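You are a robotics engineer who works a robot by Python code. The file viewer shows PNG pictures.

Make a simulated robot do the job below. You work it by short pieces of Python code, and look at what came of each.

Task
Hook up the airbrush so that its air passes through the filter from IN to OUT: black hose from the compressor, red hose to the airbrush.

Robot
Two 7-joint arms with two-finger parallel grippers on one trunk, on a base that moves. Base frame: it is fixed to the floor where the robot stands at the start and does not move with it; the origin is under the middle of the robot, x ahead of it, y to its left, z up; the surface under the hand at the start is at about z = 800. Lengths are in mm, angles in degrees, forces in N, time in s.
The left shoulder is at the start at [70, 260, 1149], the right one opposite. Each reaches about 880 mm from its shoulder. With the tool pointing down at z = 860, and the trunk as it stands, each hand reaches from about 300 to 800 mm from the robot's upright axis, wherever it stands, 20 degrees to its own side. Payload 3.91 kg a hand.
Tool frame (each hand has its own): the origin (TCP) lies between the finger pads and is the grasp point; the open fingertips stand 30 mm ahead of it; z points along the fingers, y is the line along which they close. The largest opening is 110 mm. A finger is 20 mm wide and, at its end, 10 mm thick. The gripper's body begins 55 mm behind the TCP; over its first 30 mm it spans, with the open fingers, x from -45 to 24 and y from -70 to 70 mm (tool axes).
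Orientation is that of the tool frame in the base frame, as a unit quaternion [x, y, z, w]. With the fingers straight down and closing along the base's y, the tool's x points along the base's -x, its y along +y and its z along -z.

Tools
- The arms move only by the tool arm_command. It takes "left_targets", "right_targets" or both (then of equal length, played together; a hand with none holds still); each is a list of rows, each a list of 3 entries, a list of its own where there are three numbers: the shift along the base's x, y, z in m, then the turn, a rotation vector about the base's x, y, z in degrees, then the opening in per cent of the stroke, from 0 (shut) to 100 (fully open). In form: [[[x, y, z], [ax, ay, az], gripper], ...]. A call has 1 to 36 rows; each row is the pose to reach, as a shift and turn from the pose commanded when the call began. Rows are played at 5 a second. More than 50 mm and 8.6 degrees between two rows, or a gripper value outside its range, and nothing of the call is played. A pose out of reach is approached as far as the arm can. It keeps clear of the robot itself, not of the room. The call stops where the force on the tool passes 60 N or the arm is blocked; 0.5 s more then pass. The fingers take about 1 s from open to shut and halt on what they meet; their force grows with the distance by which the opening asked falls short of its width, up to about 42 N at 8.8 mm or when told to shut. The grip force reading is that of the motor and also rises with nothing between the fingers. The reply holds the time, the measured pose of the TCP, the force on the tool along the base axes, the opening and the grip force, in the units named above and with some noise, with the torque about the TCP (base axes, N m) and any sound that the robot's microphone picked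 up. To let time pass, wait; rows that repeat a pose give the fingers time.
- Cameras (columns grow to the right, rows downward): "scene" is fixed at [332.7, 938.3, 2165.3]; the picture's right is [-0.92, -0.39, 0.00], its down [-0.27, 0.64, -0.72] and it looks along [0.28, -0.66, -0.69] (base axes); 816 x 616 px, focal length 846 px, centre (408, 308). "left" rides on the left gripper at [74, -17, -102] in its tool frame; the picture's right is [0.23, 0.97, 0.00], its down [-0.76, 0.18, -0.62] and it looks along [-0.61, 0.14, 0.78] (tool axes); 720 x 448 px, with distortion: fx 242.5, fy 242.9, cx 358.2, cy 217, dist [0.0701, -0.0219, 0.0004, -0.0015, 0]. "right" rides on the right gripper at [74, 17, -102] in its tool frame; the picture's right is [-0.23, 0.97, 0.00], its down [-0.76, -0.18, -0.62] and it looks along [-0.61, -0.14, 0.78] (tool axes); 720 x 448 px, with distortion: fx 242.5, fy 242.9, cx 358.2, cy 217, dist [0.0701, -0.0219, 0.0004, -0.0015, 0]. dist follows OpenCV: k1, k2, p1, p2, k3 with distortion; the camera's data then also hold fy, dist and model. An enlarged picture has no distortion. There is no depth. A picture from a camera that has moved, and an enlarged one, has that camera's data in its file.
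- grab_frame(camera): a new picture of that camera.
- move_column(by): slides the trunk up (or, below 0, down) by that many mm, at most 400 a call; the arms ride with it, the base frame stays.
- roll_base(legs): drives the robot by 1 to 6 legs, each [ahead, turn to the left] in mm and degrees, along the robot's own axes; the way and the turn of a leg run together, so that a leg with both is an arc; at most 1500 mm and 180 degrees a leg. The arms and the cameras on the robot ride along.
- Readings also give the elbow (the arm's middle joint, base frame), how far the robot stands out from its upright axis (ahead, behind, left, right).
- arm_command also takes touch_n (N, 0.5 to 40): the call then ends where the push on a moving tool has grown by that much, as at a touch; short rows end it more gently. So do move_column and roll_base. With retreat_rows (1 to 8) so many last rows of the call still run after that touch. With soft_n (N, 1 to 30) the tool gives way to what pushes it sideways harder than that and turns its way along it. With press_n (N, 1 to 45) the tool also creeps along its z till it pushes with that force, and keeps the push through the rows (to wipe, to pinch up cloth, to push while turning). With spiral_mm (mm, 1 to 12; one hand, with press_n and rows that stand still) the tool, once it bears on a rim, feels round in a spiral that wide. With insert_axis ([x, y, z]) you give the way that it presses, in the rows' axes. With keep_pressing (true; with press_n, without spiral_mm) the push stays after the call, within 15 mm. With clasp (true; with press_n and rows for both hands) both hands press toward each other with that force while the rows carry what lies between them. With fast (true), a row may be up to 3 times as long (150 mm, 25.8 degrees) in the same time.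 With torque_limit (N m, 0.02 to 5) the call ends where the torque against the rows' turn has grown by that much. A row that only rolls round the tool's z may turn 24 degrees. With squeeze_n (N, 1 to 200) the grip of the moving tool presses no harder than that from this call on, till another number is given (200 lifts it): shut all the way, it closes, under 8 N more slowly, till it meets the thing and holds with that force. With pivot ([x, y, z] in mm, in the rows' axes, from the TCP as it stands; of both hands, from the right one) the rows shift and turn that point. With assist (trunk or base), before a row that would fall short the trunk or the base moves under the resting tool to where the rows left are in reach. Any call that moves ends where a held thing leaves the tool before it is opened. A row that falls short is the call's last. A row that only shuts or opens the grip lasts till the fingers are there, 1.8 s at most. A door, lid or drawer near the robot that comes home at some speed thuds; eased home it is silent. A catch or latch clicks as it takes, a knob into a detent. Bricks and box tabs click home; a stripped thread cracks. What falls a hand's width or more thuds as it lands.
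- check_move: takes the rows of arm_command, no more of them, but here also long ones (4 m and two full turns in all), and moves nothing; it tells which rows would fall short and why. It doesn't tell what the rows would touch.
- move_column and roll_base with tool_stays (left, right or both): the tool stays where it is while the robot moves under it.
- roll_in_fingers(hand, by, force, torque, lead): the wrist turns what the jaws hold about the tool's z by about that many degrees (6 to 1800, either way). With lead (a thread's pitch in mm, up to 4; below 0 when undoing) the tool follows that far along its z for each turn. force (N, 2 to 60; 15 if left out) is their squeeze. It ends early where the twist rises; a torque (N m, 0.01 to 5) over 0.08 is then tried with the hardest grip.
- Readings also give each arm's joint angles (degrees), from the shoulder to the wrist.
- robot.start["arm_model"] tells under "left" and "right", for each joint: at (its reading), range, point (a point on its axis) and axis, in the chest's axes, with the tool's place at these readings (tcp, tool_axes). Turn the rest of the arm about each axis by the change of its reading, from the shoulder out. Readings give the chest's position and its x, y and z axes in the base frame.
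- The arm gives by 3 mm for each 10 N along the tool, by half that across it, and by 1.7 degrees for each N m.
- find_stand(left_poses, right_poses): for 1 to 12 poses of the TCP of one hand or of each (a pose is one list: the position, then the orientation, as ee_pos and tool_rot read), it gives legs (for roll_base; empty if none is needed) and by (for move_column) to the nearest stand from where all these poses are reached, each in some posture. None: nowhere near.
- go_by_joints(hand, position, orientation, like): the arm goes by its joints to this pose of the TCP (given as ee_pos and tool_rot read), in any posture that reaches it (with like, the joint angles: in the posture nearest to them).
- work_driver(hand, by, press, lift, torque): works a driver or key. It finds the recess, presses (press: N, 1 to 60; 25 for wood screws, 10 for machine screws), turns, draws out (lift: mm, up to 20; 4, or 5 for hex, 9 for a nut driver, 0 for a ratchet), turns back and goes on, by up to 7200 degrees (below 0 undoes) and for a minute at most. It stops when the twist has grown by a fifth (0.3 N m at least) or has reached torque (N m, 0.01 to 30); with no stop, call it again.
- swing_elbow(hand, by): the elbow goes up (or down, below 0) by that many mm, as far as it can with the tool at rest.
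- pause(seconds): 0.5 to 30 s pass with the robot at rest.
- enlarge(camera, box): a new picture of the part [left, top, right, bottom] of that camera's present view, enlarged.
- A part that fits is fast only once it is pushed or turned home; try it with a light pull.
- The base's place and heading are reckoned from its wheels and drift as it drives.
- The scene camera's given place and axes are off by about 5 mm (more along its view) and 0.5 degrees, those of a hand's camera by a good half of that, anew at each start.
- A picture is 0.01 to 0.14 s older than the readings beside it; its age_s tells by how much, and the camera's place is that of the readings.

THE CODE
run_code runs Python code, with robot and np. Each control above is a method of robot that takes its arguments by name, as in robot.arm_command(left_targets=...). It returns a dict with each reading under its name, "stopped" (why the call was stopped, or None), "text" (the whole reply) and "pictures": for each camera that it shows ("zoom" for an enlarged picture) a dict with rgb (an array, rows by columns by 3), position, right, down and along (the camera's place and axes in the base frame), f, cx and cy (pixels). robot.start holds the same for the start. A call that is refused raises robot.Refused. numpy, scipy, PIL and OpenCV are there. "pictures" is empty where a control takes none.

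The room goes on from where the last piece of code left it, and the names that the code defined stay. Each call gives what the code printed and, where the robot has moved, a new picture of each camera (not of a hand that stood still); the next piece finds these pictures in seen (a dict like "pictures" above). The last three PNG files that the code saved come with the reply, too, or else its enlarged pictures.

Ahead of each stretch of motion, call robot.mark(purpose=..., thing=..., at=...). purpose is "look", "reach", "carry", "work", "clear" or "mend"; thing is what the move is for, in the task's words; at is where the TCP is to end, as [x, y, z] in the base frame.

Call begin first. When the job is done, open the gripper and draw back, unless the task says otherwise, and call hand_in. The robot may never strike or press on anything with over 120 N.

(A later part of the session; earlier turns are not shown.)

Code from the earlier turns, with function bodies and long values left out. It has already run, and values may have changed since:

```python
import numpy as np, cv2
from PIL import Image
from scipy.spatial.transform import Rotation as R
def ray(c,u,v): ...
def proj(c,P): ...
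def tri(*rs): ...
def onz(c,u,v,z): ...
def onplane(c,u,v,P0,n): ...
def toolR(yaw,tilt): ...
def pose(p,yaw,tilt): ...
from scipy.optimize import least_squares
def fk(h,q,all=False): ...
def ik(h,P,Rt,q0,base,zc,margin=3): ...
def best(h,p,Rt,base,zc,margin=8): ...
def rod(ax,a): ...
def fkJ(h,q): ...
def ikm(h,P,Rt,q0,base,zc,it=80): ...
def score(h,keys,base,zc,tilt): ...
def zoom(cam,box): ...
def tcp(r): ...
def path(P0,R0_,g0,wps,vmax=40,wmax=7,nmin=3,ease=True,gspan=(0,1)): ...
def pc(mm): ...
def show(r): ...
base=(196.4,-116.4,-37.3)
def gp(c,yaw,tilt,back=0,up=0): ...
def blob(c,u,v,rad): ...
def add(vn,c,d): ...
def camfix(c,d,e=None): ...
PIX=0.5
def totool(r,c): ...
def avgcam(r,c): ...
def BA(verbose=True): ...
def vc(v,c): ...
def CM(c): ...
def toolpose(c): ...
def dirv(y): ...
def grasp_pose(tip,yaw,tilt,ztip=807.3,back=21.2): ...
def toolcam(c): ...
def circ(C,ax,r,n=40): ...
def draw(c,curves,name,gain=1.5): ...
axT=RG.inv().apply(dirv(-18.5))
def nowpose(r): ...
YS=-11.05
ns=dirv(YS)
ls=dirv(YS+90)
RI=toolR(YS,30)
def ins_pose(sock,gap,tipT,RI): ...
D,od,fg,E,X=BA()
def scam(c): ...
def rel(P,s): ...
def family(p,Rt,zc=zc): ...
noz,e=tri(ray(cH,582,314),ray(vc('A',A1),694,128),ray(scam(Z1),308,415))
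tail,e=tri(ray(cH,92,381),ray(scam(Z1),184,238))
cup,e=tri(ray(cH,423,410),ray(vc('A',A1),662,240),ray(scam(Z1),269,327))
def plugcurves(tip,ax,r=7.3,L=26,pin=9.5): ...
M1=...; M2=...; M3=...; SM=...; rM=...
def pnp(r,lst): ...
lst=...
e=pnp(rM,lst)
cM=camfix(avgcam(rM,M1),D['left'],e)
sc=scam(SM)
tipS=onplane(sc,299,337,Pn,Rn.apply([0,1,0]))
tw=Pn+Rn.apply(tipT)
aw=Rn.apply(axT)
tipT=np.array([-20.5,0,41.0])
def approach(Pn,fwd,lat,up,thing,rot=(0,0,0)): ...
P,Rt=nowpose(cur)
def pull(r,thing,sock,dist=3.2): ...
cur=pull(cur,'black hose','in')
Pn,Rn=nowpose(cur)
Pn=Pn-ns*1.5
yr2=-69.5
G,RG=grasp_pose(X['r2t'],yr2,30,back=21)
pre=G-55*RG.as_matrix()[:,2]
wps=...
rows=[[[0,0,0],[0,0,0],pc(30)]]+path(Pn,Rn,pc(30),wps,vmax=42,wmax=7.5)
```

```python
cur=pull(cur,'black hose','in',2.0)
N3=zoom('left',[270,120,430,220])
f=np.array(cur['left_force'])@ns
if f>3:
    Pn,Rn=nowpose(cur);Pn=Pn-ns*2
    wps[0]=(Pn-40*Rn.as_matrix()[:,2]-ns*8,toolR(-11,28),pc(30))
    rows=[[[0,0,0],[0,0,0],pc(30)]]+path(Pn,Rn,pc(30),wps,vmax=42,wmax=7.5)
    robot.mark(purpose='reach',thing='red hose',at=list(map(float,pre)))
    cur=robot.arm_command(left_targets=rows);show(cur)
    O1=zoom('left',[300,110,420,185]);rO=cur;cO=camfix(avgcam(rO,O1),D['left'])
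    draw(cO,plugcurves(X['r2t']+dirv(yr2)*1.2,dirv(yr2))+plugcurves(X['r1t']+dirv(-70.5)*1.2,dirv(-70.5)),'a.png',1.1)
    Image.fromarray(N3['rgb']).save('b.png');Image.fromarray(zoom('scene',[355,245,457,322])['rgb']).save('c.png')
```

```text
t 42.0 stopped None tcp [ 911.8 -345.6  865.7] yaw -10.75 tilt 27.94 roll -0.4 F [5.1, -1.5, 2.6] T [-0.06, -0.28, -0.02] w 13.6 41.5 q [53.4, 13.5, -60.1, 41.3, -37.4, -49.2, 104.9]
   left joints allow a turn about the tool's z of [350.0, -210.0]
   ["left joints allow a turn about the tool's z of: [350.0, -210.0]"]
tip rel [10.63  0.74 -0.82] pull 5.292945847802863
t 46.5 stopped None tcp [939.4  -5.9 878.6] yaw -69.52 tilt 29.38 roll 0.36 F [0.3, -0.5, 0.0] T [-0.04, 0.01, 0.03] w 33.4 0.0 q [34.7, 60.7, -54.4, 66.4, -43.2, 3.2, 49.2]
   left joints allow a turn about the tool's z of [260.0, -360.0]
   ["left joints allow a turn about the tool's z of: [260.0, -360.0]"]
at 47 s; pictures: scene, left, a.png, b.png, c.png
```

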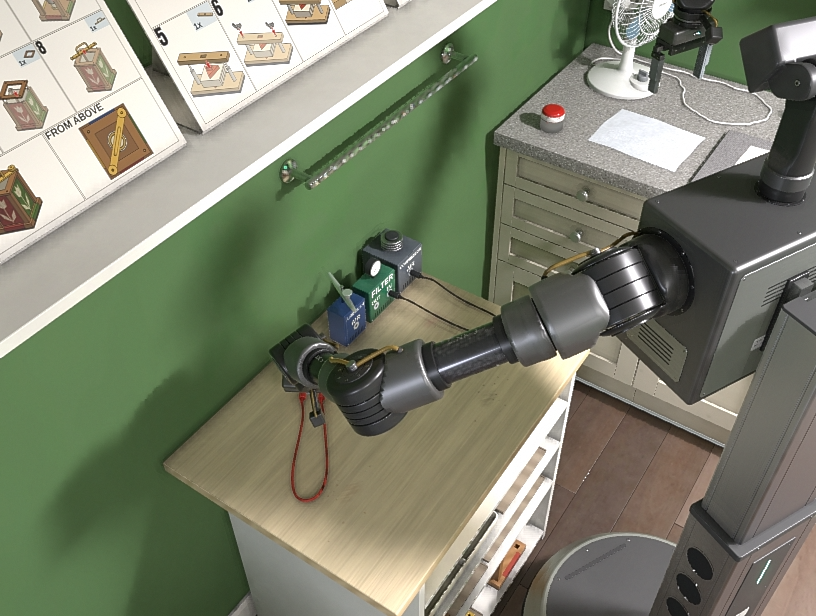

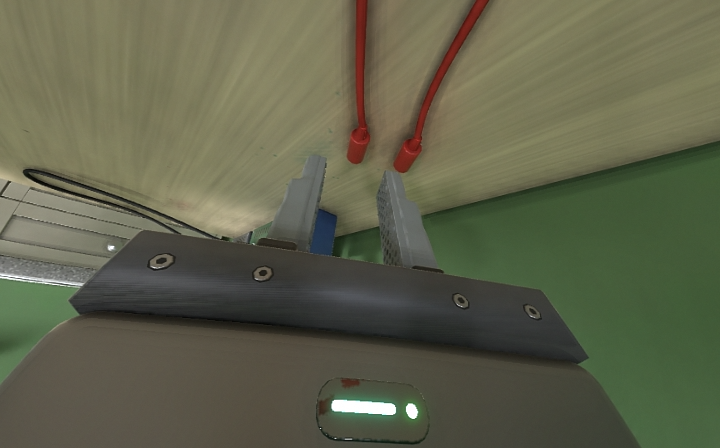

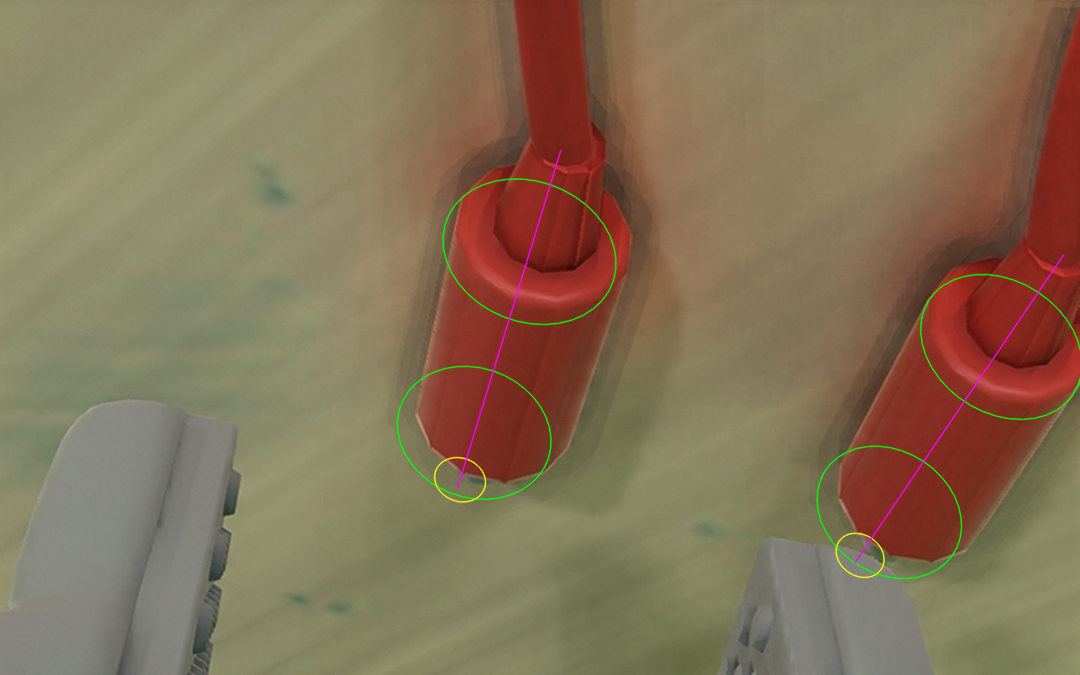

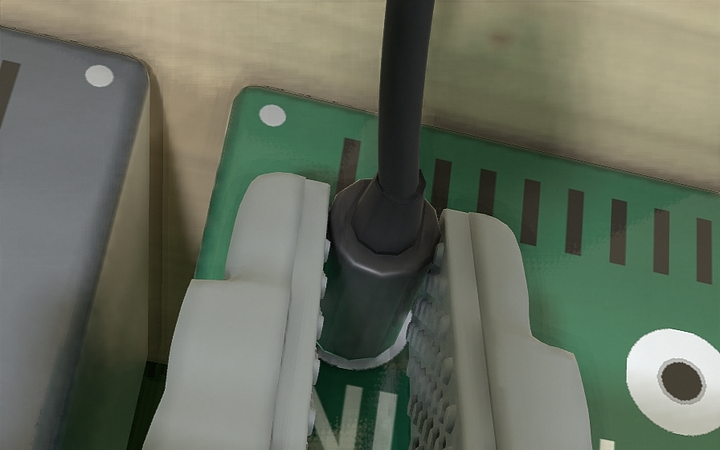

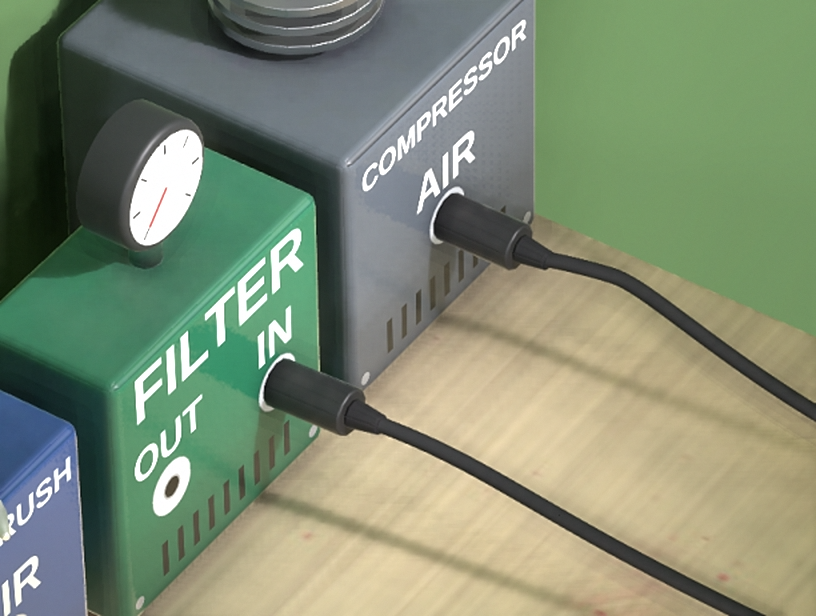

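```python
Pn,Rn=nowpose(rO)
pr=onz(cO,361,158,808.8);pf=onz(cO,329,277,808.8);d=pf-pr;yaw=np.degrees(np.arctan2(d[1],d[0]));print(pr,pf,np.linalg.norm(d),yaw)
yaw=(yaw+yr2)/2;ctr=(pr+pf)/2
G,RG=grasp_pose(ctr+dirv(yaw)*22,yaw,30,ztip=807.3);zt=RG.as_matrix()[:,2];print(G)
rows=path(Pn,Rn,pc(34),[(G-zt*22,RG,pc(32)),(G,RG,pc(30))],vmax=20)
robot.mark(purpose='reach',thing='red hose',at=list(map(float,G)))
cur=robot.arm_command(left_targets=rows);show(cur)
K1=zoom('left',[290,130,430,217])
tipT=RG.inv().apply(ctr+dirv(yaw)*22.5-G);print(tipT)
draw(toolcam(K1),plugcurves(tipT,axT),'a.png',1.2)
```

```text
[952.13 -30.79 808.8 ] [961.43 -53.81 808.8 ] 24.82110366787461 -67.98999179572814
[951.64 -29.07 833.28]
t 47.8 stopped None tcp [953.7 -28.1 833.6] yaw -68.82 tilt 29.63 roll -0.21 F [0.1, -0.6, 0.9] T [-0.03, 0.02, 0.0] w 30.3 0.1 q [37.6, 51.9, -57.1, 51.8, -41.4, 6.2, 43.5]
   left joints allow a turn about the tool's z of [270.0, -360.0]
   ["left joints allow a turn about the tool's z of: [270.0, -360.0]"]
[-19.54  -0.    39.55]
at 48 s; pictures: scene, left, a.png
```

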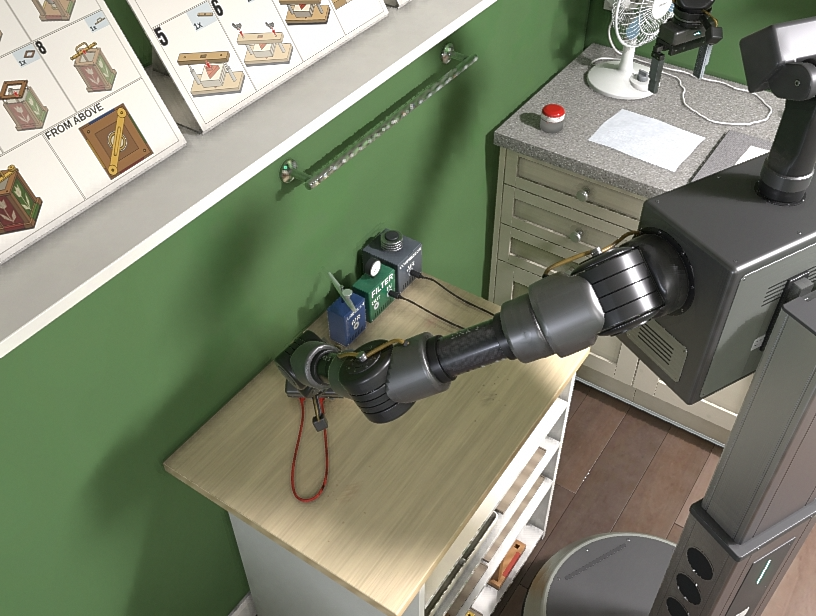

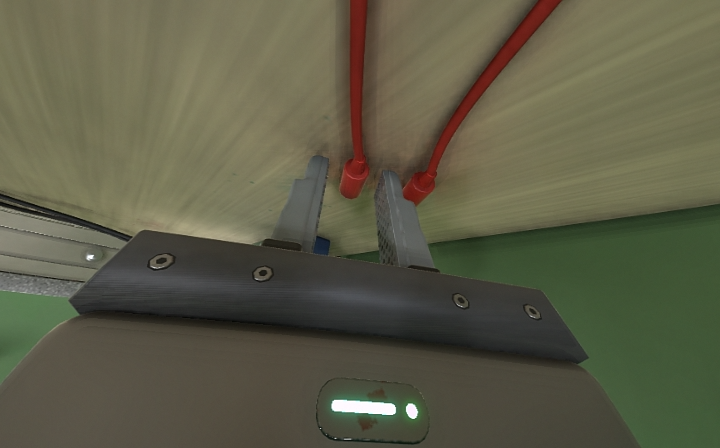

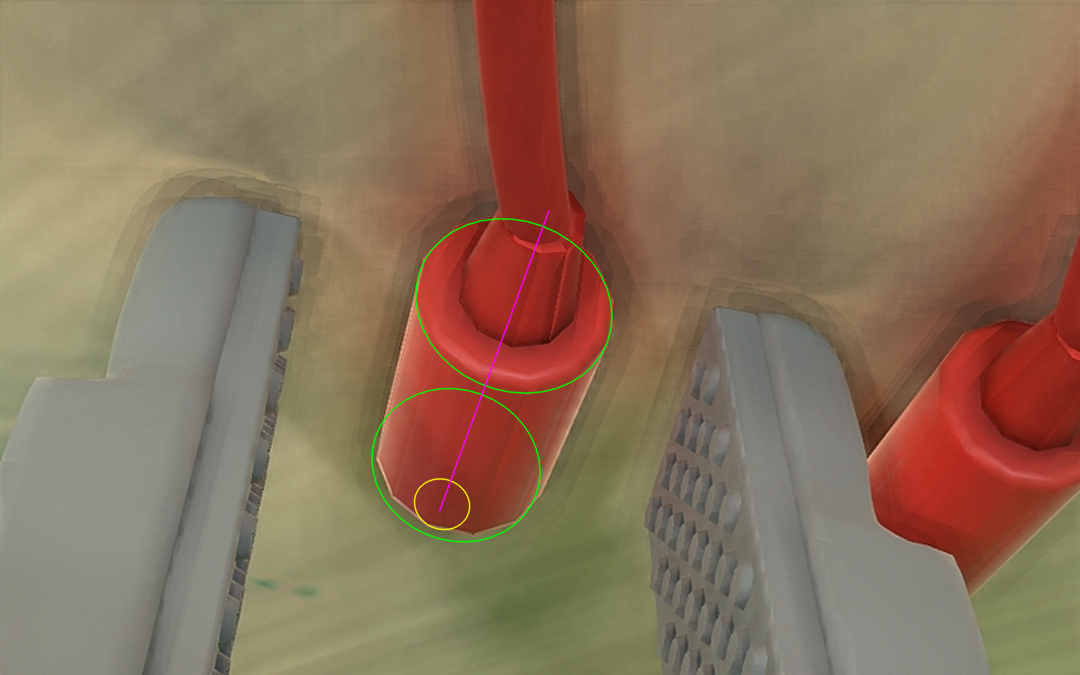

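```python
brushpts=np.array([noz+(tail-noz)*s for s in np.linspace(0,1,15)]+[cup,cup-ns*12])
def clearance(P0,R0_,rows):
    m=1e9
    for row in rows:
        P=P0+np.array(row[0])*1000;Rt=R.from_rotvec(row[1],degrees=True)*R0_
        q=Rt.inv().apply(brushpts-P)
        for lo,hi in(([-45,-70,-85],[24,70,-55]),([-65,-70,-220],[45,70,-85]),([-10,-32,-55],[10,32,30])):
            m=min(m,np.linalg.norm(np.maximum(0,np.maximum(np.array(lo)-q,q-np.array(hi))),axis=1).min())
    return m
cur=robot.arm_command(left_targets=[[[0,0,0],[0,0,0],0]]);show(cur)
assert 11<cur['left_gripper_width']<16
Pn,Rn=nowpose(cur)
Q=ins_pose('out',22,tipT,RI);print(Q)
rows=path(Pn,Rn,0,[(Pn+[-8,-10,33],toolR(-66,30),0),(np.array([872,-135,878]),toolR(-42,30),0),(Q-ns*28+ls*35+[0,0,4],toolR(-16,30),0),(Q,RI,0)],vmax=30,wmax=6.5)
ck=robot.check_move(left_targets=rows)['text'];cl=clearance(Pn,Rn,rows);print(len(rows),ck,cl)
if 'every row' in ck and cl>25:
    robot.mark(purpose='carry',thing='red hose',at=list(map(float,Q)))
    cur=robot.arm_command(left_targets=rows);show(cur)
    M1=zoom('left',[280,140,440,240]);rM=cur;SM=zoom('scene',[345,265,447,342]);M2=zoom('left',[150,120,330,232]);M3=zoom('left',[380,150,540,250])
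    draw(toolcam(M1),plugcurves(tipT,axT),'a.png',1.1);Image.fromarray(SM['rgb']).save('b.png');Image.fromarray(np.hstack([M2['rgb'],M3['rgb']])).save('c.png')
```

```text
t 48.5 stopped None tcp [953.9 -28.2 833.3] yaw -68.82 tilt 29.63 roll -0.21 F [0.0, -0.1, -0.1] T [0.04, -0.02, 0.01] w 13.2 42.1 q [37.6, 51.8, -57.1, 51.7, -41.3, 6.2, 43.5]
   left joints allow a turn about the tool's z of [270.0, -360.0]
   ["left joints allow a turn about the tool's z of: [270.0, -360.0]"]
[ 890.16 -288.74  865.39]
15 every row is in reach 41.96211870790986
t 51.9 stopped None tcp [ 890.1 -288.7  864.8] yaw -11.5 tilt 29.93 roll 0.1 F [0.5, 0.4, -0.3] T [0.03, 0.03, 0.0] w 13.2 42.4 q [41.4, 22.7, -49.7, 63.9, -35.6, -60.8, 99.9]
   left joints allow a turn about the tool's z of [350.0, -190.0]
   ["left joints allow a turn about the tool's z of: [350.0, -190.0]"]
at 52 s; pictures: scene, left, a.png, b.png, c.png
```

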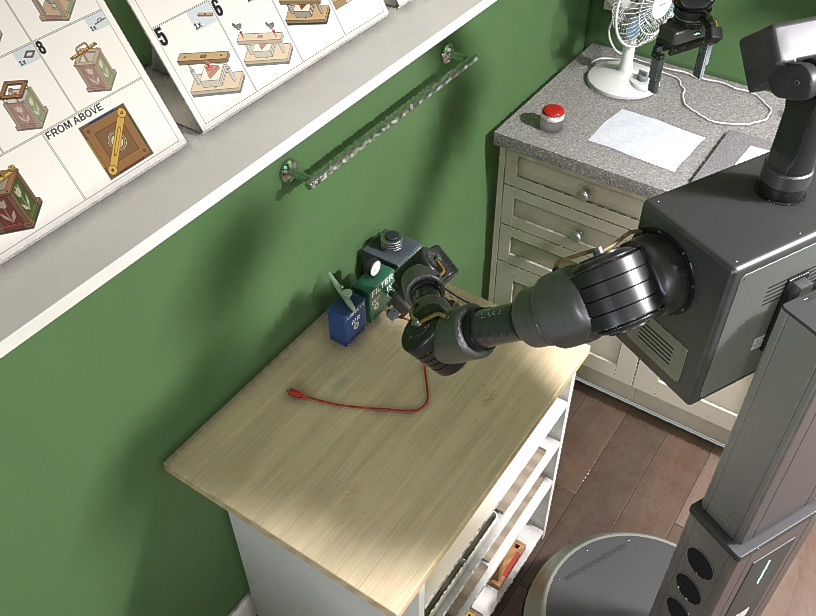

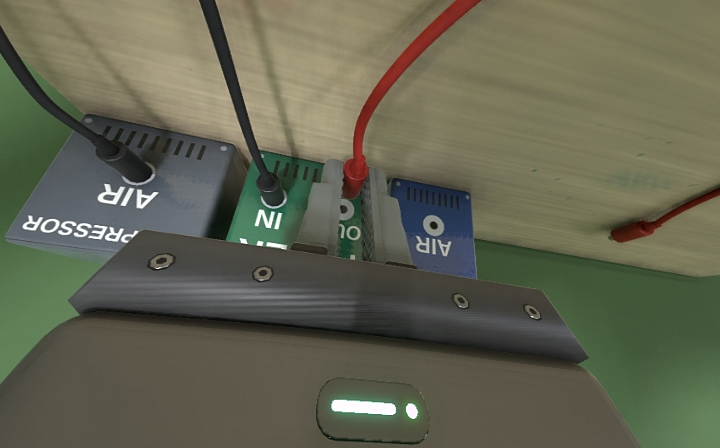

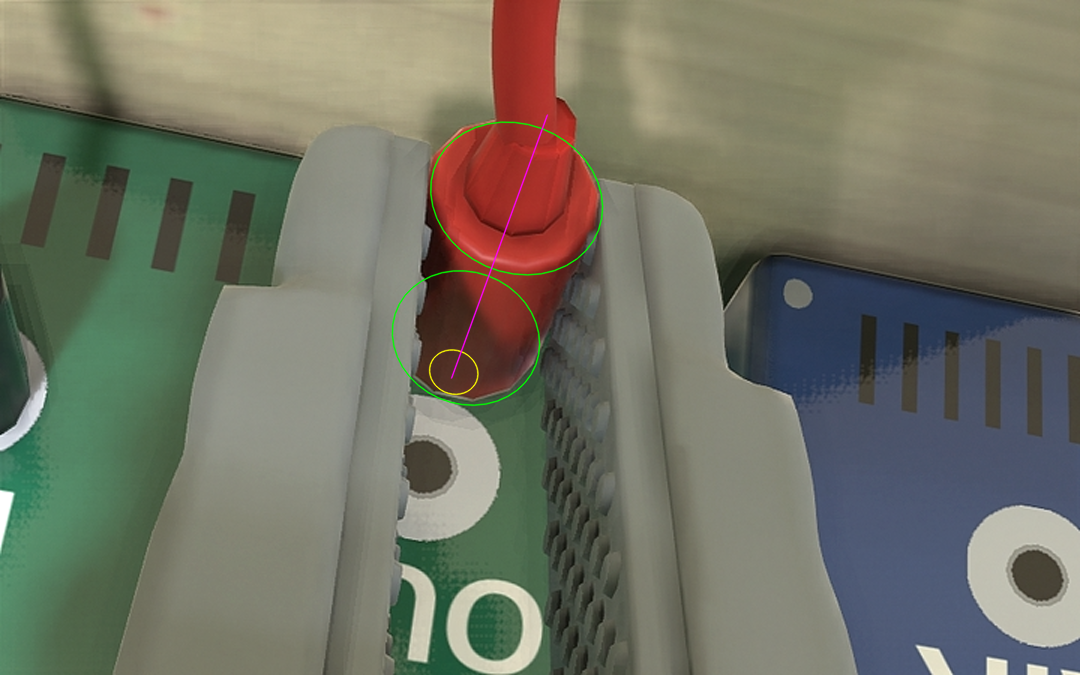

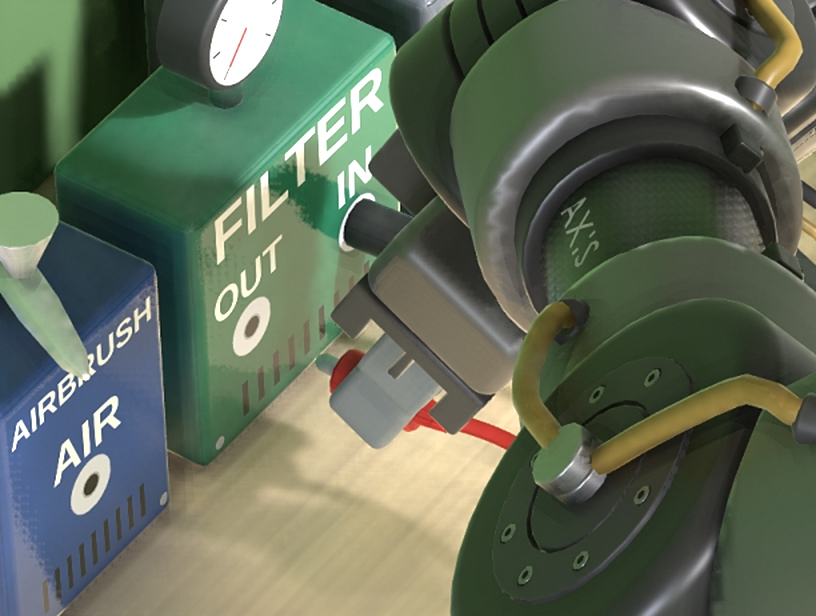

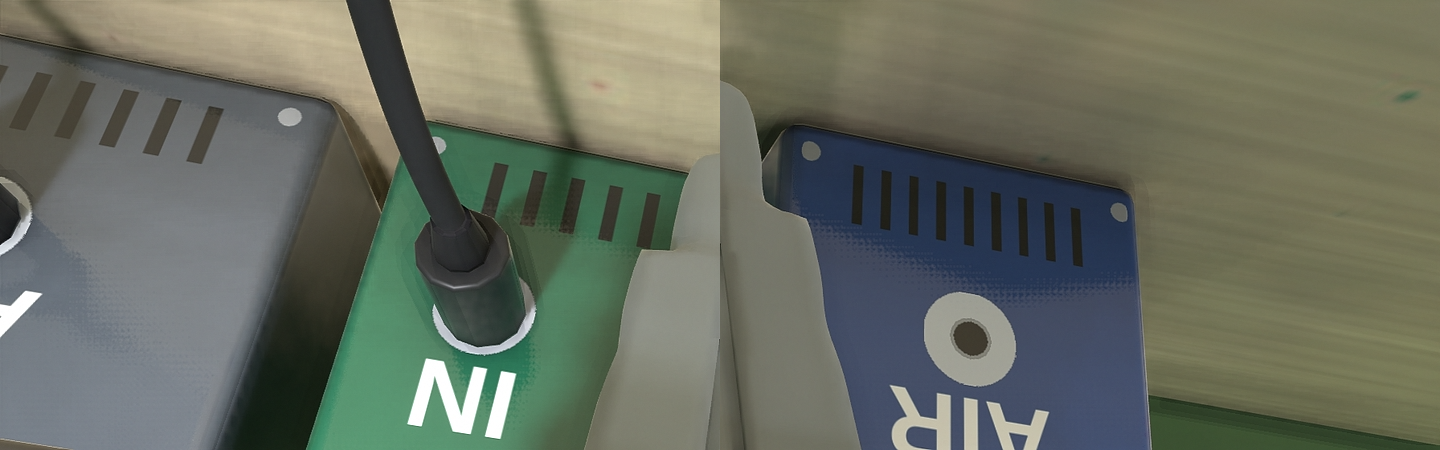

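```python
M4=zoom('left',[60,90,180,165])
lst=[(M2,'cs2',blob(M2,290,117,18)),(M3,'bs1',blob(M3,91,150,16)),(M3,'bs2',blob(M3,399,212,14)),(M3,'brush',blob(M3,250,338,60)),(M1,'out',(286,310.5))]
c=camfix(avgcam(rM,M4),D['left']);p=proj(c,X['cs1']);print(p,blob(M4,*p,25))
e=pnp(rM,lst);cM=camfix(avgcam(rM,M1),D['left'],e);Pn,Rn=toolpose(cM);print(Pn,(Rn*RI.inv()).as_rotvec(degrees=True))
sc=scam(SM);print(proj(sc,X['out']),blob(SM,251,326,35))
tipS=onplane(sc,317,360,Pn,Rn.apply([0,1,0]));print('tip scene in tool',Rn.inv().apply(tipS-Pn),'model',tipT)
print('rel',rel(tipS,'out'),rel(Pn+Rn.apply(tipT),'out'))
tw=Pn+Rn.apply(tipT);aw=Rn.apply(axT)
draw(sc,plugcurves(tw,aw)+[(np.array([X['out'],X['out']-ns*60]),(0,255,255))],'a.png',1.2)
draw(cM,plugcurves(tw,aw)+[(np.array([X['out'],X['out']-ns*70]),(0,255,255)),(circ(X['out'],ns,9.2),(255,0,0))],'b.png',1.2)
```

```text
[182.06 183.21] [182.06 183.21]
pnp [-0.34 -0.48 -0.11 -0.02  0.1   0.03] res [ 0.5 -0.3  0.2 -0.  -0.3  0.   1.  -0.4 -5.3  0.7]
[ 889.63 -288.78  864.72] [ 0.19  0.01 -0.26]
[251.46 326.2 ] [251.09 325.81]
tip scene in tool [-19.21   0.    40.11] model [-19.54  -0.    39.55]
rel [-22.54  -0.23  -1.36] [-22.54  -0.23  -0.7 ]
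at 52 s; pictures: a.png, b.png
```

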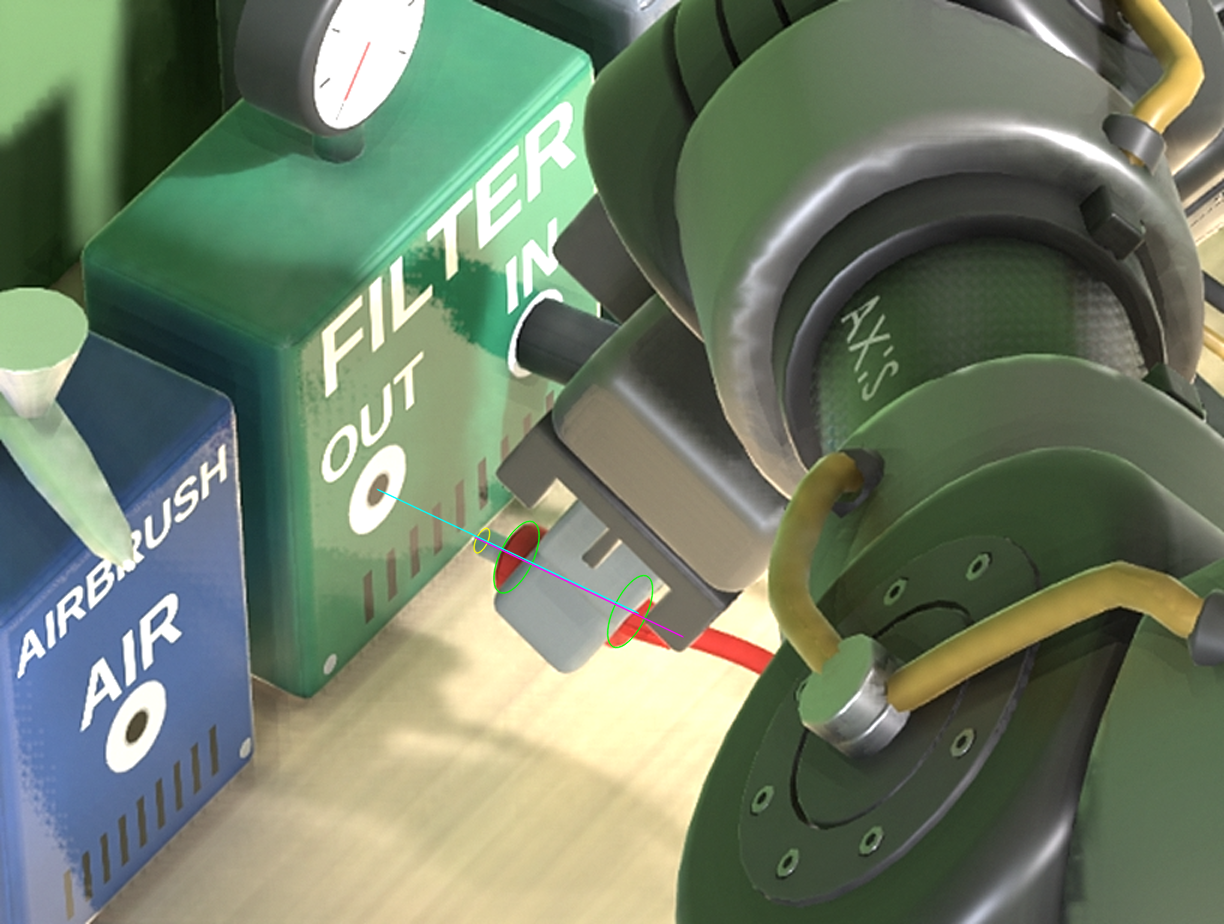

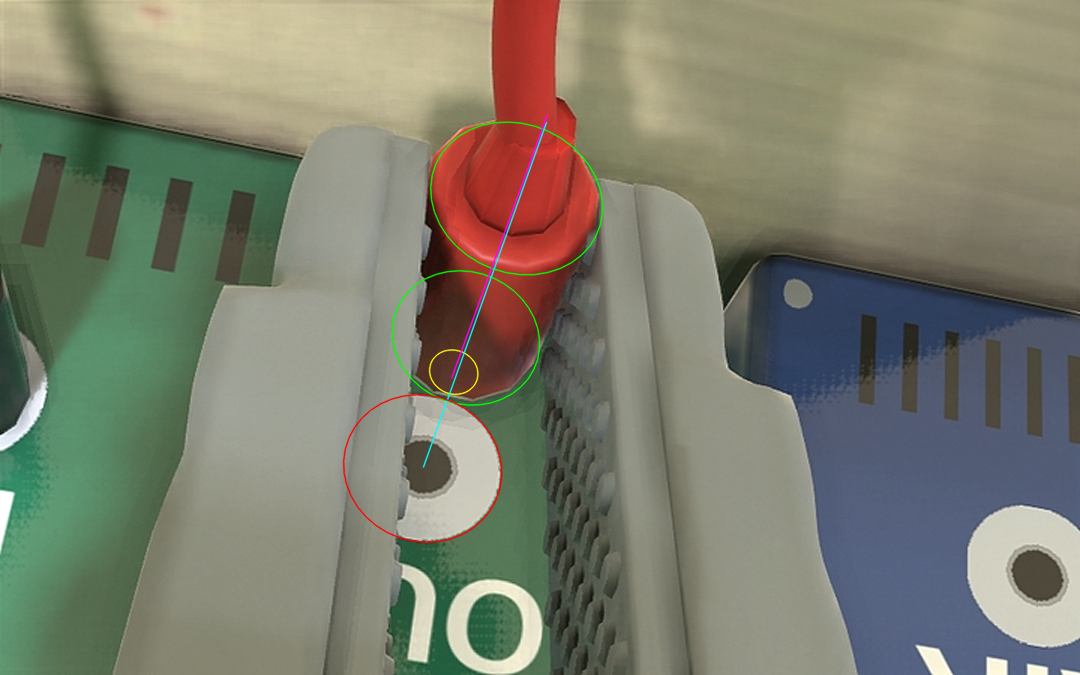

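```python
tipT=np.array([-19.3,0,39.9])
cur=approach(Pn,20.8,0.25,1.2,'red hose',rot=(0,0,0.25))
P,Rt=nowpose(cur);print('tip rel',rel(P+Rt.apply(tipT),'out'),'push',np.array(cur['left_force'])@ns)
N1=zoom('left',[270,120,430,220])
if 'snap' in str(cur.get('heard')):
    cur=pull(cur,'red hose','out',5.0)
    N2=zoom('left',[270,120,430,220])
SR=zoom('scene',[265,360,367,437])
```

```text
t 52.9 stopped None tcp [ 911.  -291.8  866.9] yaw -10.89 tilt 30.04 roll 0.19 F [0.8, 0.4, -0.9] T [0.0, 0.0, 0.0] w 13.2 42.2 q [43.7, 21.7, -49.8, 58.5, -34.4, -58.2, 97.5]
   left joints allow a turn about the tool's z of [350.0, -200.0]
   ["left joints allow a turn about the tool's z of: [350.0, -200.0]"]
t 57.2 stopped stopped in row 3 (left hand): it sank and bears again, or is held from two sides; the commanded pose is now the measured one tcp [ 923.1 -295.   868.5] yaw -10.78 tilt 24.46 roll 0.11 F [-4.1, 1.0, 0.9] T [0.04, 0.05, 0.01] w 13.2 41.8 q [47.4, 18.3, -44.5, 47.8, -40.2, -55.1, 94.4]
   left joints allow a turn about the tool's z of [340.0, -300.0]
   the left tool went since the first touch [8.8, -1.9, 1.8]
   heard snap
   stopped in row 3 (left hand) it sank and bears again, or is held from two sides; the commanded pose is now the measured one
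   ["left joints allow a turn about the tool's z of: [340.0, -300.0]", 'the left tool went since the first touch: [8.8, -1.9, 1.8]', 'heard: snap', 'stopped in row 3 (left hand): it sank and bears again, or is held from two sides; the commanded pose is now the measured one']
tip rel [ 9.26  0.43 -0.54] push -4.215652773404526
t 58.0 stopped None tcp [ 922.9 -294.9  868.2] yaw -10.97 tilt 24.96 roll -0.16 F [6.1, -0.7, 1.8] T [-0.04, -0.22, -0.01] w 13.2 42.1 q [46.8, 18.8, -44.7, 49.4, -39.9, -55.6, 94.9]
   left joints allow a turn about the tool's z of [340.0, -230.0]
   ["left joints allow a turn about the tool's z of: [340.0, -230.0]"]
tip rel [ 9.48  0.42 -0.05] pull 6.12107370208953
at 58 s; pictures: scene, left, 143_zoom.png, 147_zoom.png, 148_zoom.png
```

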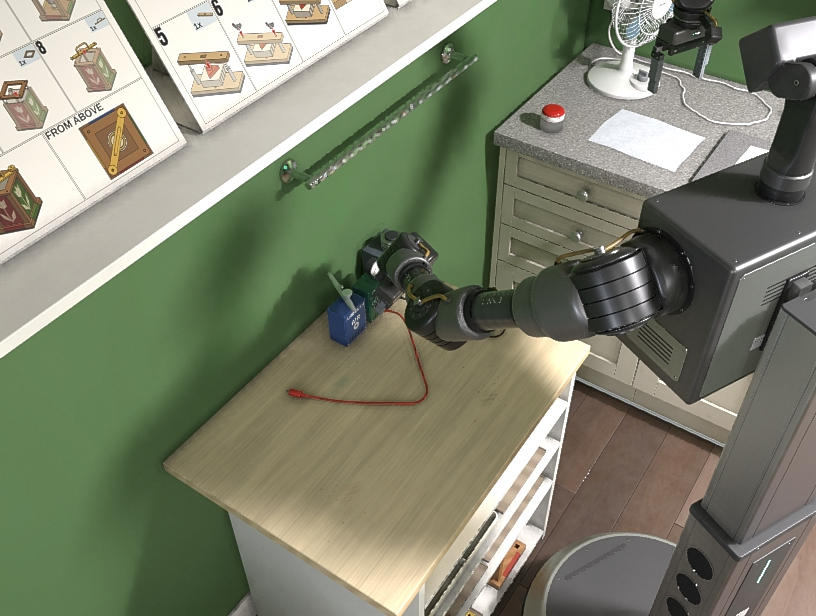

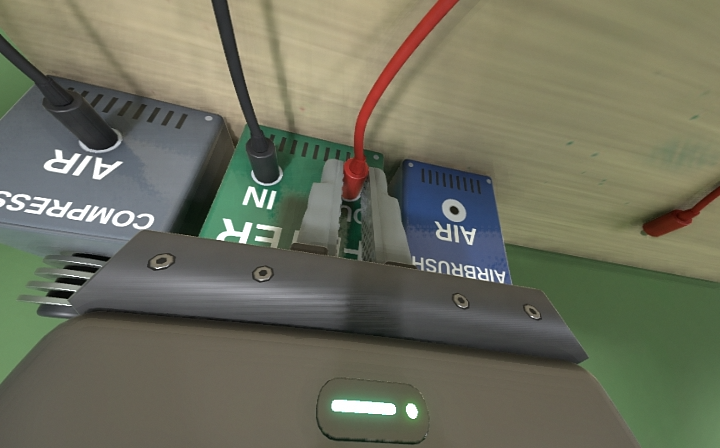

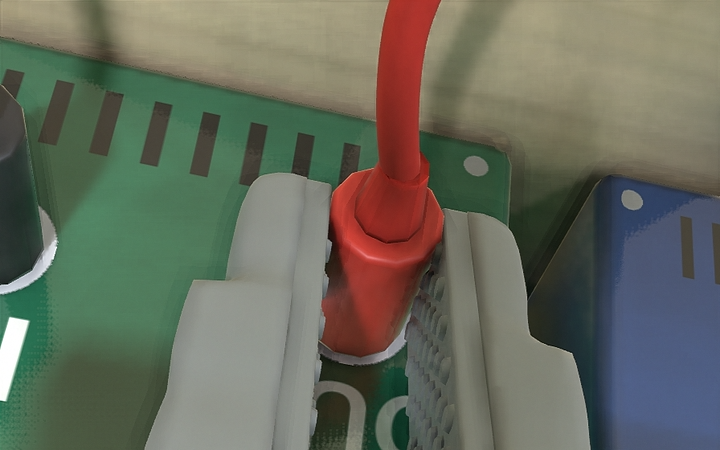

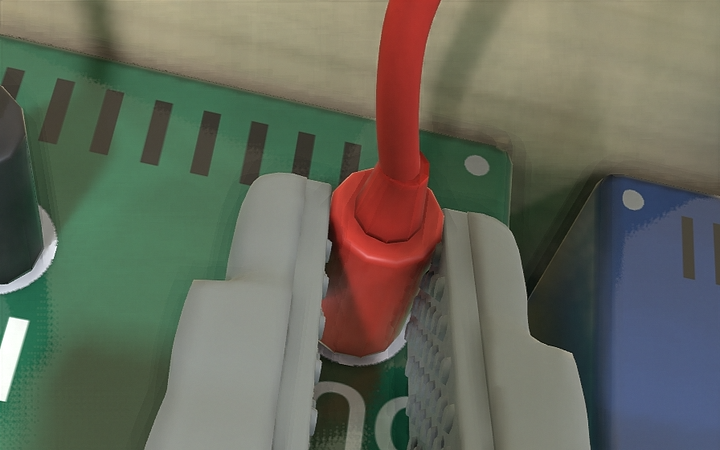

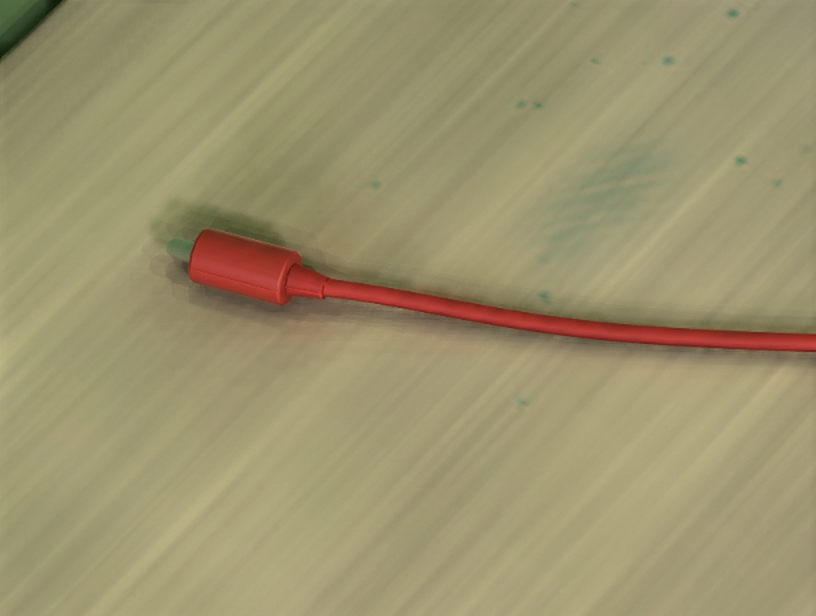

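```python
sc=scam(SR);tr1=onz(sc,167,247,808.8);rr=onz(sc,290,277,808.8);d=tr1-rr;yr1=np.degrees(np.arctan2(d[1],d[0]));print(tr1,rr,np.linalg.norm(d),yr1)
M5=zoom('left',[620,170,720,250]);c5=camfix(avgcam(cur,M5),D['left']);draw(c5,plugcurves(tr1,dirv(yr1)),'a.png',1.2)
print('wall Xp',onz(scam(SR),30,25,801)@ns, 'tip Xp',tr1@ns,'face',X['brush']@ns)
TL=45
G,RG=grasp_pose(tr1,yr1,TL,ztip=809.5,back=20);pre=G-50*RG.as_matrix()[:,2]+[0,0,10]
RI2=toolR(YS,TL);tT=RG.inv().apply(tr1-G);print(G,pre,tT)
zc=cur['chest position'][2];print(zc)
for tl in (45,42,39):
    Rx=toolR(YS,tl);Pf=ins_pose('brush',-9.7,tT,Rx);print(tl,Pf,'clear',clearance(Pf,Rx,[[[0,0,0],[0,0,0],0]]),Rx.inv().apply(noz-Pf))
for nm,(p,Rt) in {'G':(G,RG),'pre':(pre,RG),'brpre':(ins_pose('brush',22,tT,RI2),RI2),'br':(ins_pose('brush',-10,tT,RI2),RI2)}.items():
    q,e,mg,ps=ikm('left',p,Rt,cur['left_joint angles'],base,zc,60);print(nm,q.round(0),round(e,1),round(mg),ps[3],ps[4],ps[5])
Pn,Rn=nowpose(cur);Pn=Pn-ns*2.5
wps=[(Pn-32*Rn.as_matrix()[:,2]-ns*22,toolR(-11,28),pc(30)),(np.array([865,-200,915]),toolR(-6,37),pc(32)),(np.array([895,-90,897]),toolR(yr1-3,43),pc(34)),(pre,RG,pc(34))]
rows=[[[0,0,0],[0,0,0],pc(30)]]+path(Pn,Rn,pc(30),wps,vmax=38,wmax=7.5)
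print(len(rows),robot.check_move(left_targets=rows)['text'],clearance(Pn,Rn,rows))
```

```text
[1030.14  -21.35  808.8 ] [995.43 -24.82 808.8 ] 34.88332552033856 5.721767659307218
wall Xp 1102.6010677332235 tip Xp 1015.1346398242595 face 987.7210288038951
[989.13 -25.45 830.71] [953.95 -28.98 876.07] [-13.65  -0.    44.64]
1373.4
45 [ 931.44 -219.3   862.82] clear 13.126249397819327 [-46.19  32.58 -41.93]
42 [ 932.62 -219.53  864.95] clear 11.488219874857357 [-41.61  32.58 -43.51]
39 [ 933.91 -219.79  867.01] clear 10.145504026692365 [-36.96  32.58 -44.85]
G [ 29.  46. -58.  66.  -6. -49. 100.] 0.0 64 [ 685.09  157.03 1135.91] [ 821.08   15.18 1008.62] [855.44 -38.93 965.04]
pre [ 27.  52. -55.  83. -11. -59. 106.] 0.0 56 [ 683.63  195.01 1155.42] [ 798.9    19.9  1051.17] [ 820.25  -42.45 1010.39]
brpre [ 38.  37. -70.  79.  -6. -60.  96.] 0.0 55 [ 696.29   85.35 1127.34] [ 759.8  -117.58 1029.33] [ 768.43 -187.55  997.15]
br [ 39.  35. -67.  72.  -7. -56.  94.] 0.0 58 [ 698.74   69.13 1128.31] [ 785.04 -125.65 1031.19] [ 799.84 -193.69  997.15]
14 every row is in reach 21.471826867326666
at 58 s; pictures: scene, a.png
```

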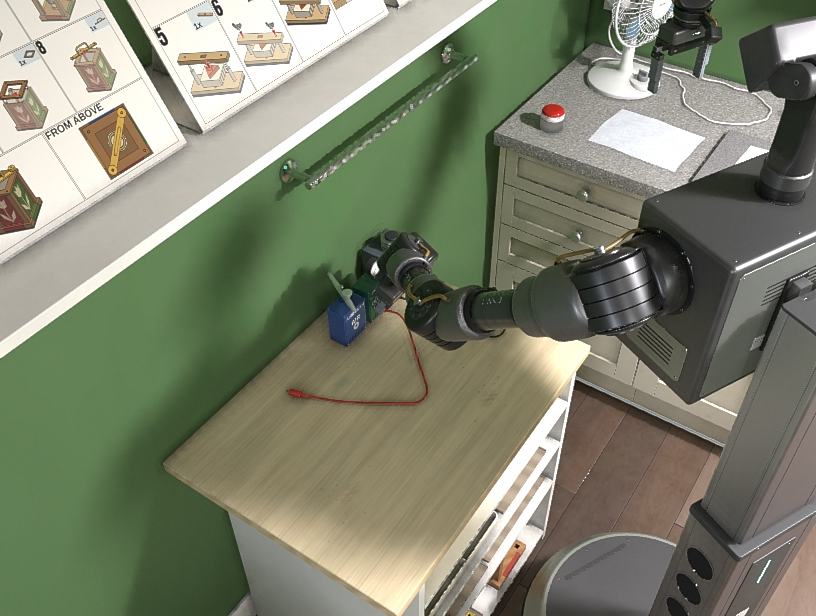

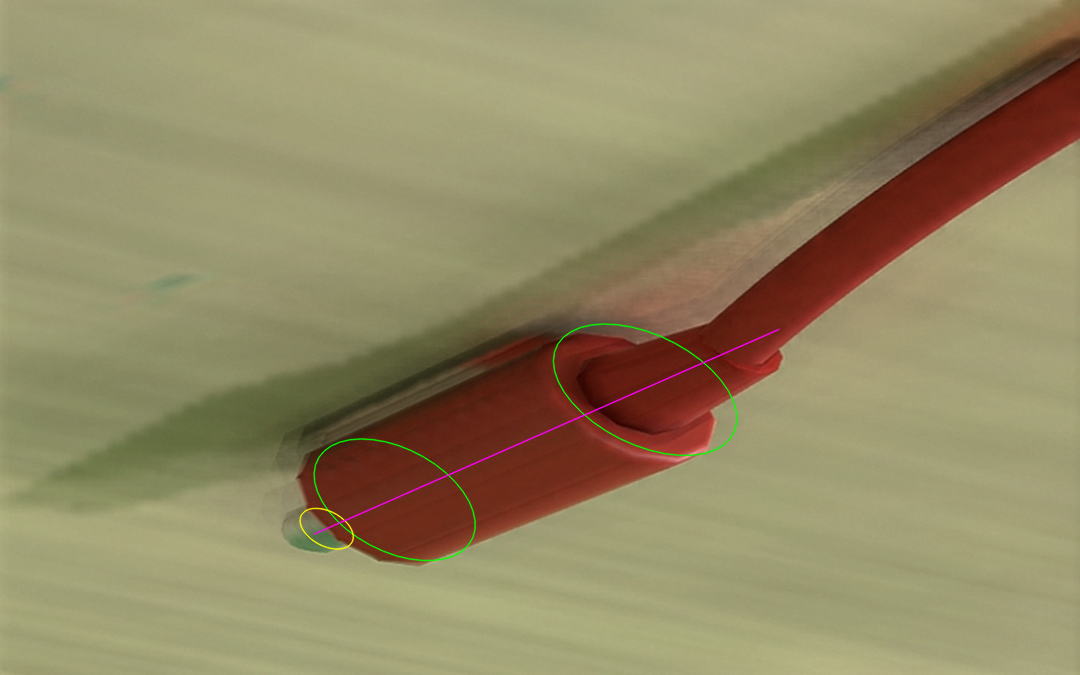

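```python
wps=[(Pn-32*Rn.as_matrix()[:,2]-ns*28,toolR(-11,28),pc(30)),(np.array([855,-205,915]),toolR(-6,37),pc(32)),(np.array([888,-90,897]),toolR(yr1-3,43),pc(34)),(pre,RG,pc(34))]
rows=[[[0,0,0],[0,0,0],pc(30)]]+path(Pn,Rn,pc(30),wps,vmax=38,wmax=7.5)
cls=[round(clearance(Pn,Rn,[x])) for x in rows];ck=robot.check_move(left_targets=rows)['text'];print(cls,ck)
if 'every row' in ck and min(cls)>18:
    robot.mark(purpose='reach',thing='red hose',at=list(map(float,pre)))
    cur=robot.arm_command(left_targets=rows);show(cur)
    O1=zoom('left',[300,100,420,175]);rO=cur;cO=camfix(avgcam(rO,O1),D['left'])
    draw(cO,plugcurves(tr1,dirv(yr1)),'a.png',1.1)
    Image.fromarray(zoom('scene',[345,255,447,332])['rgb']).save('c.png')
```

```text
[21, 24, 37, 58, 75, 63, 64, 63, 60, 70, 73, 73, 78, 84, 87] every row is in reach
t 62.5 stopped None tcp [953.1 -27.8 872.9] yaw 5.54 tilt 43.89 roll 0.24 F [0.5, 0.8, -0.2] T [0.0, -0.01, -0.01] w 33.9 0.1 q [31.3, 53.5, -61.8, 83.2, -16.1, -58.1, 113.7]
   left joints allow a turn about the tool's z of [350.0, -210.0]
   ["left joints allow a turn about the tool's z of: [350.0, -210.0]"]
at 63 s; pictures: scene, left, a.png, c.png
```

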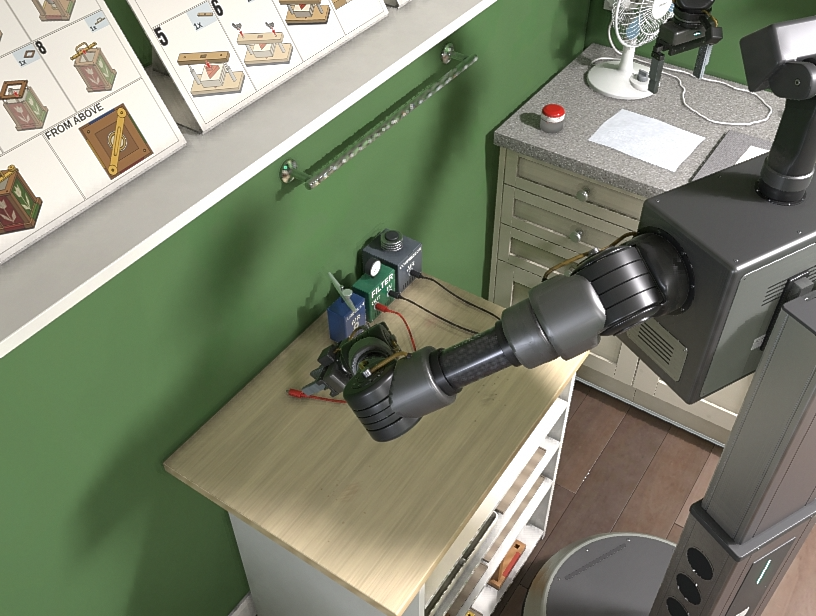

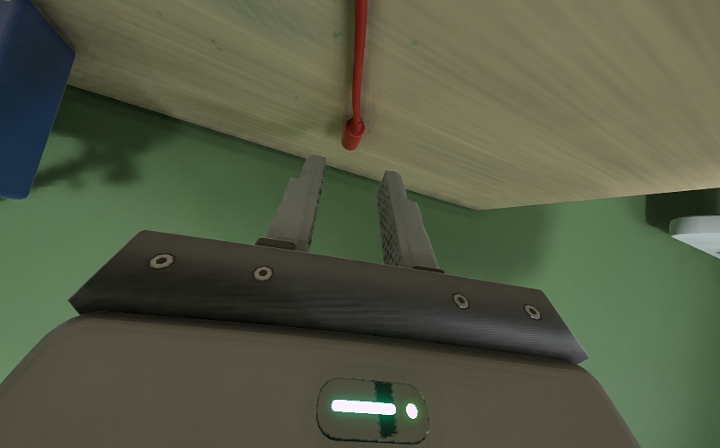

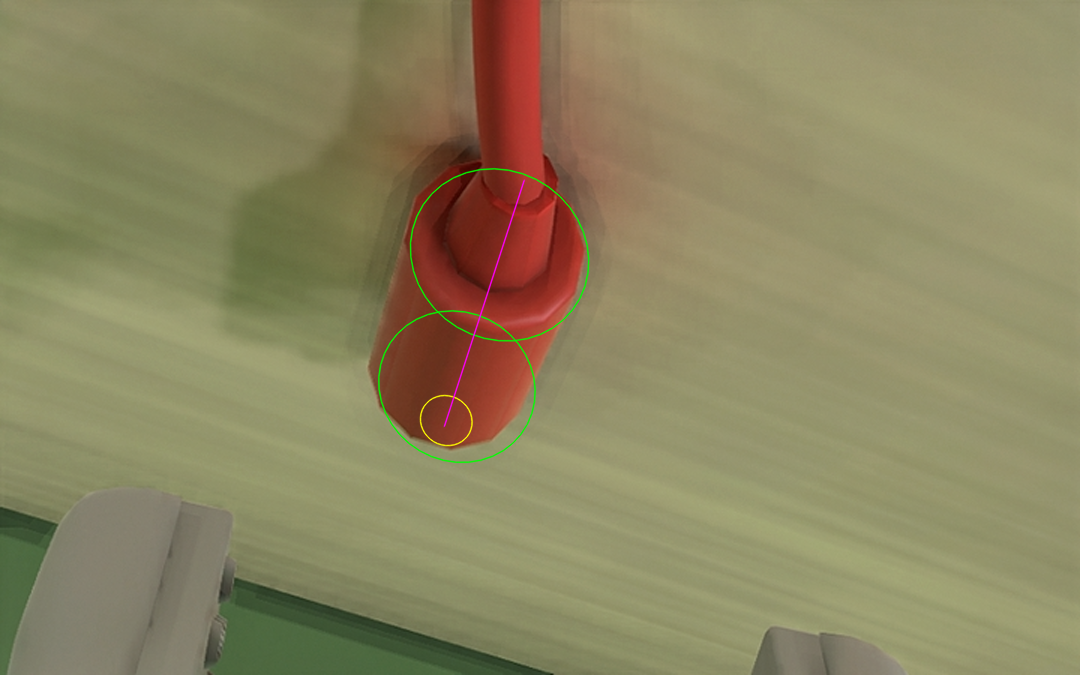

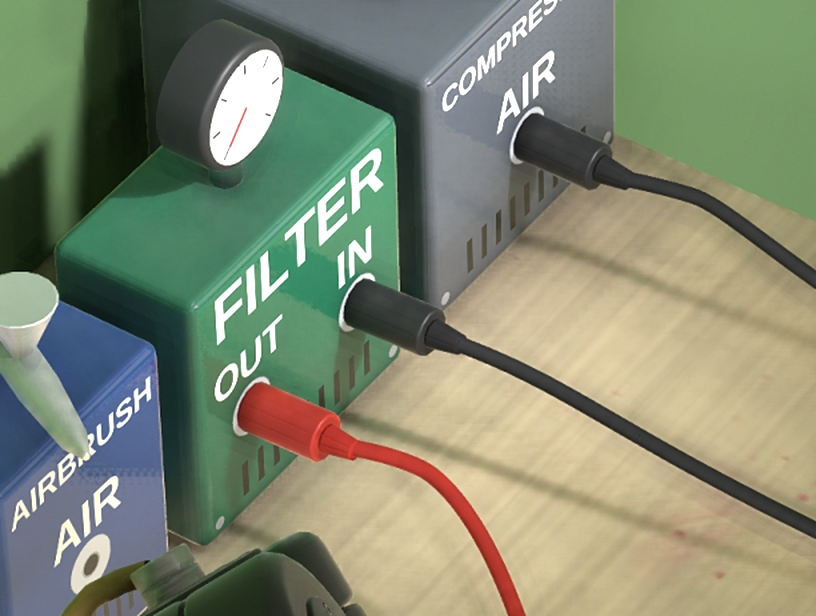

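```python
Pn,Rn=nowpose(rO)
pr=onz(cO,330,163,808.8);pf=onz(cO,298,251,808.8);d=pf-pr;yaw=np.degrees(np.arctan2(d[1],d[0]));print(pr,pf,np.linalg.norm(d),yaw,(pr+pf)/2,tr1-dirv(yr1)*22.5)
yaw=(yaw+yr1)/2;ctr=(pr+pf)/2
ctr=ctr+dirv(yaw)*0.5*((tr1-dirv(yr1)*22.5-ctr)@dirv(yaw))
G,RG=grasp_pose(ctr+dirv(yaw)*22,yaw,TL,ztip=809.2,back=20);zt=RG.as_matrix()[:,2];print(G)
rows=path(Pn,Rn,pc(34),[(G-zt*18+[0,0,4],RG,pc(32)),(G,RG,pc(30))],vmax=18)
robot.mark(purpose='reach',thing='red hose',at=list(map(float,G)))
cur=robot.arm_command(left_targets=rows);show(cur)
K1=zoom('left',[290,120,430,207]);SK=zoom('scene',[265,360,367,437])
tipT=RG.inv().apply(ctr+dirv(yaw)*22.5-G);axT=RG.inv().apply(dirv(yaw));print(tipT)
draw(toolcam(K1),plugcurves(tipT,axT),'a.png',1.2);Image.fromarray(SK['rgb']).save('b.png')
```

```text
[993.47 -25.67 808.8 ] [1019.23  -23.63  808.8 ] 25.83330173045662 4.51304144470103 [1006.35  -24.65  808.8 ] [1007.75  -23.59  808.8 ]
[987.96 -26.3  830.41]
t 64.0 stopped None tcp [988.7 -26.9 828.7] yaw 5.32 tilt 45.2 roll -0.35 F [0.0, -1.0, 0.3] T [0.0, 0.04, 0.03] w 30.6 0.1 q [33.5, 47.2, -66.2, 66.3, -7.3, -47.8, 107.4]
   left joints allow a turn about the tool's z of [340.0, -290.0]
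   ["left joints allow a turn about the tool's z of: [340.0, -290.0]"]
[-14.21   0.    44.78]
at 64 s; pictures: scene, left, a.png, b.png
```

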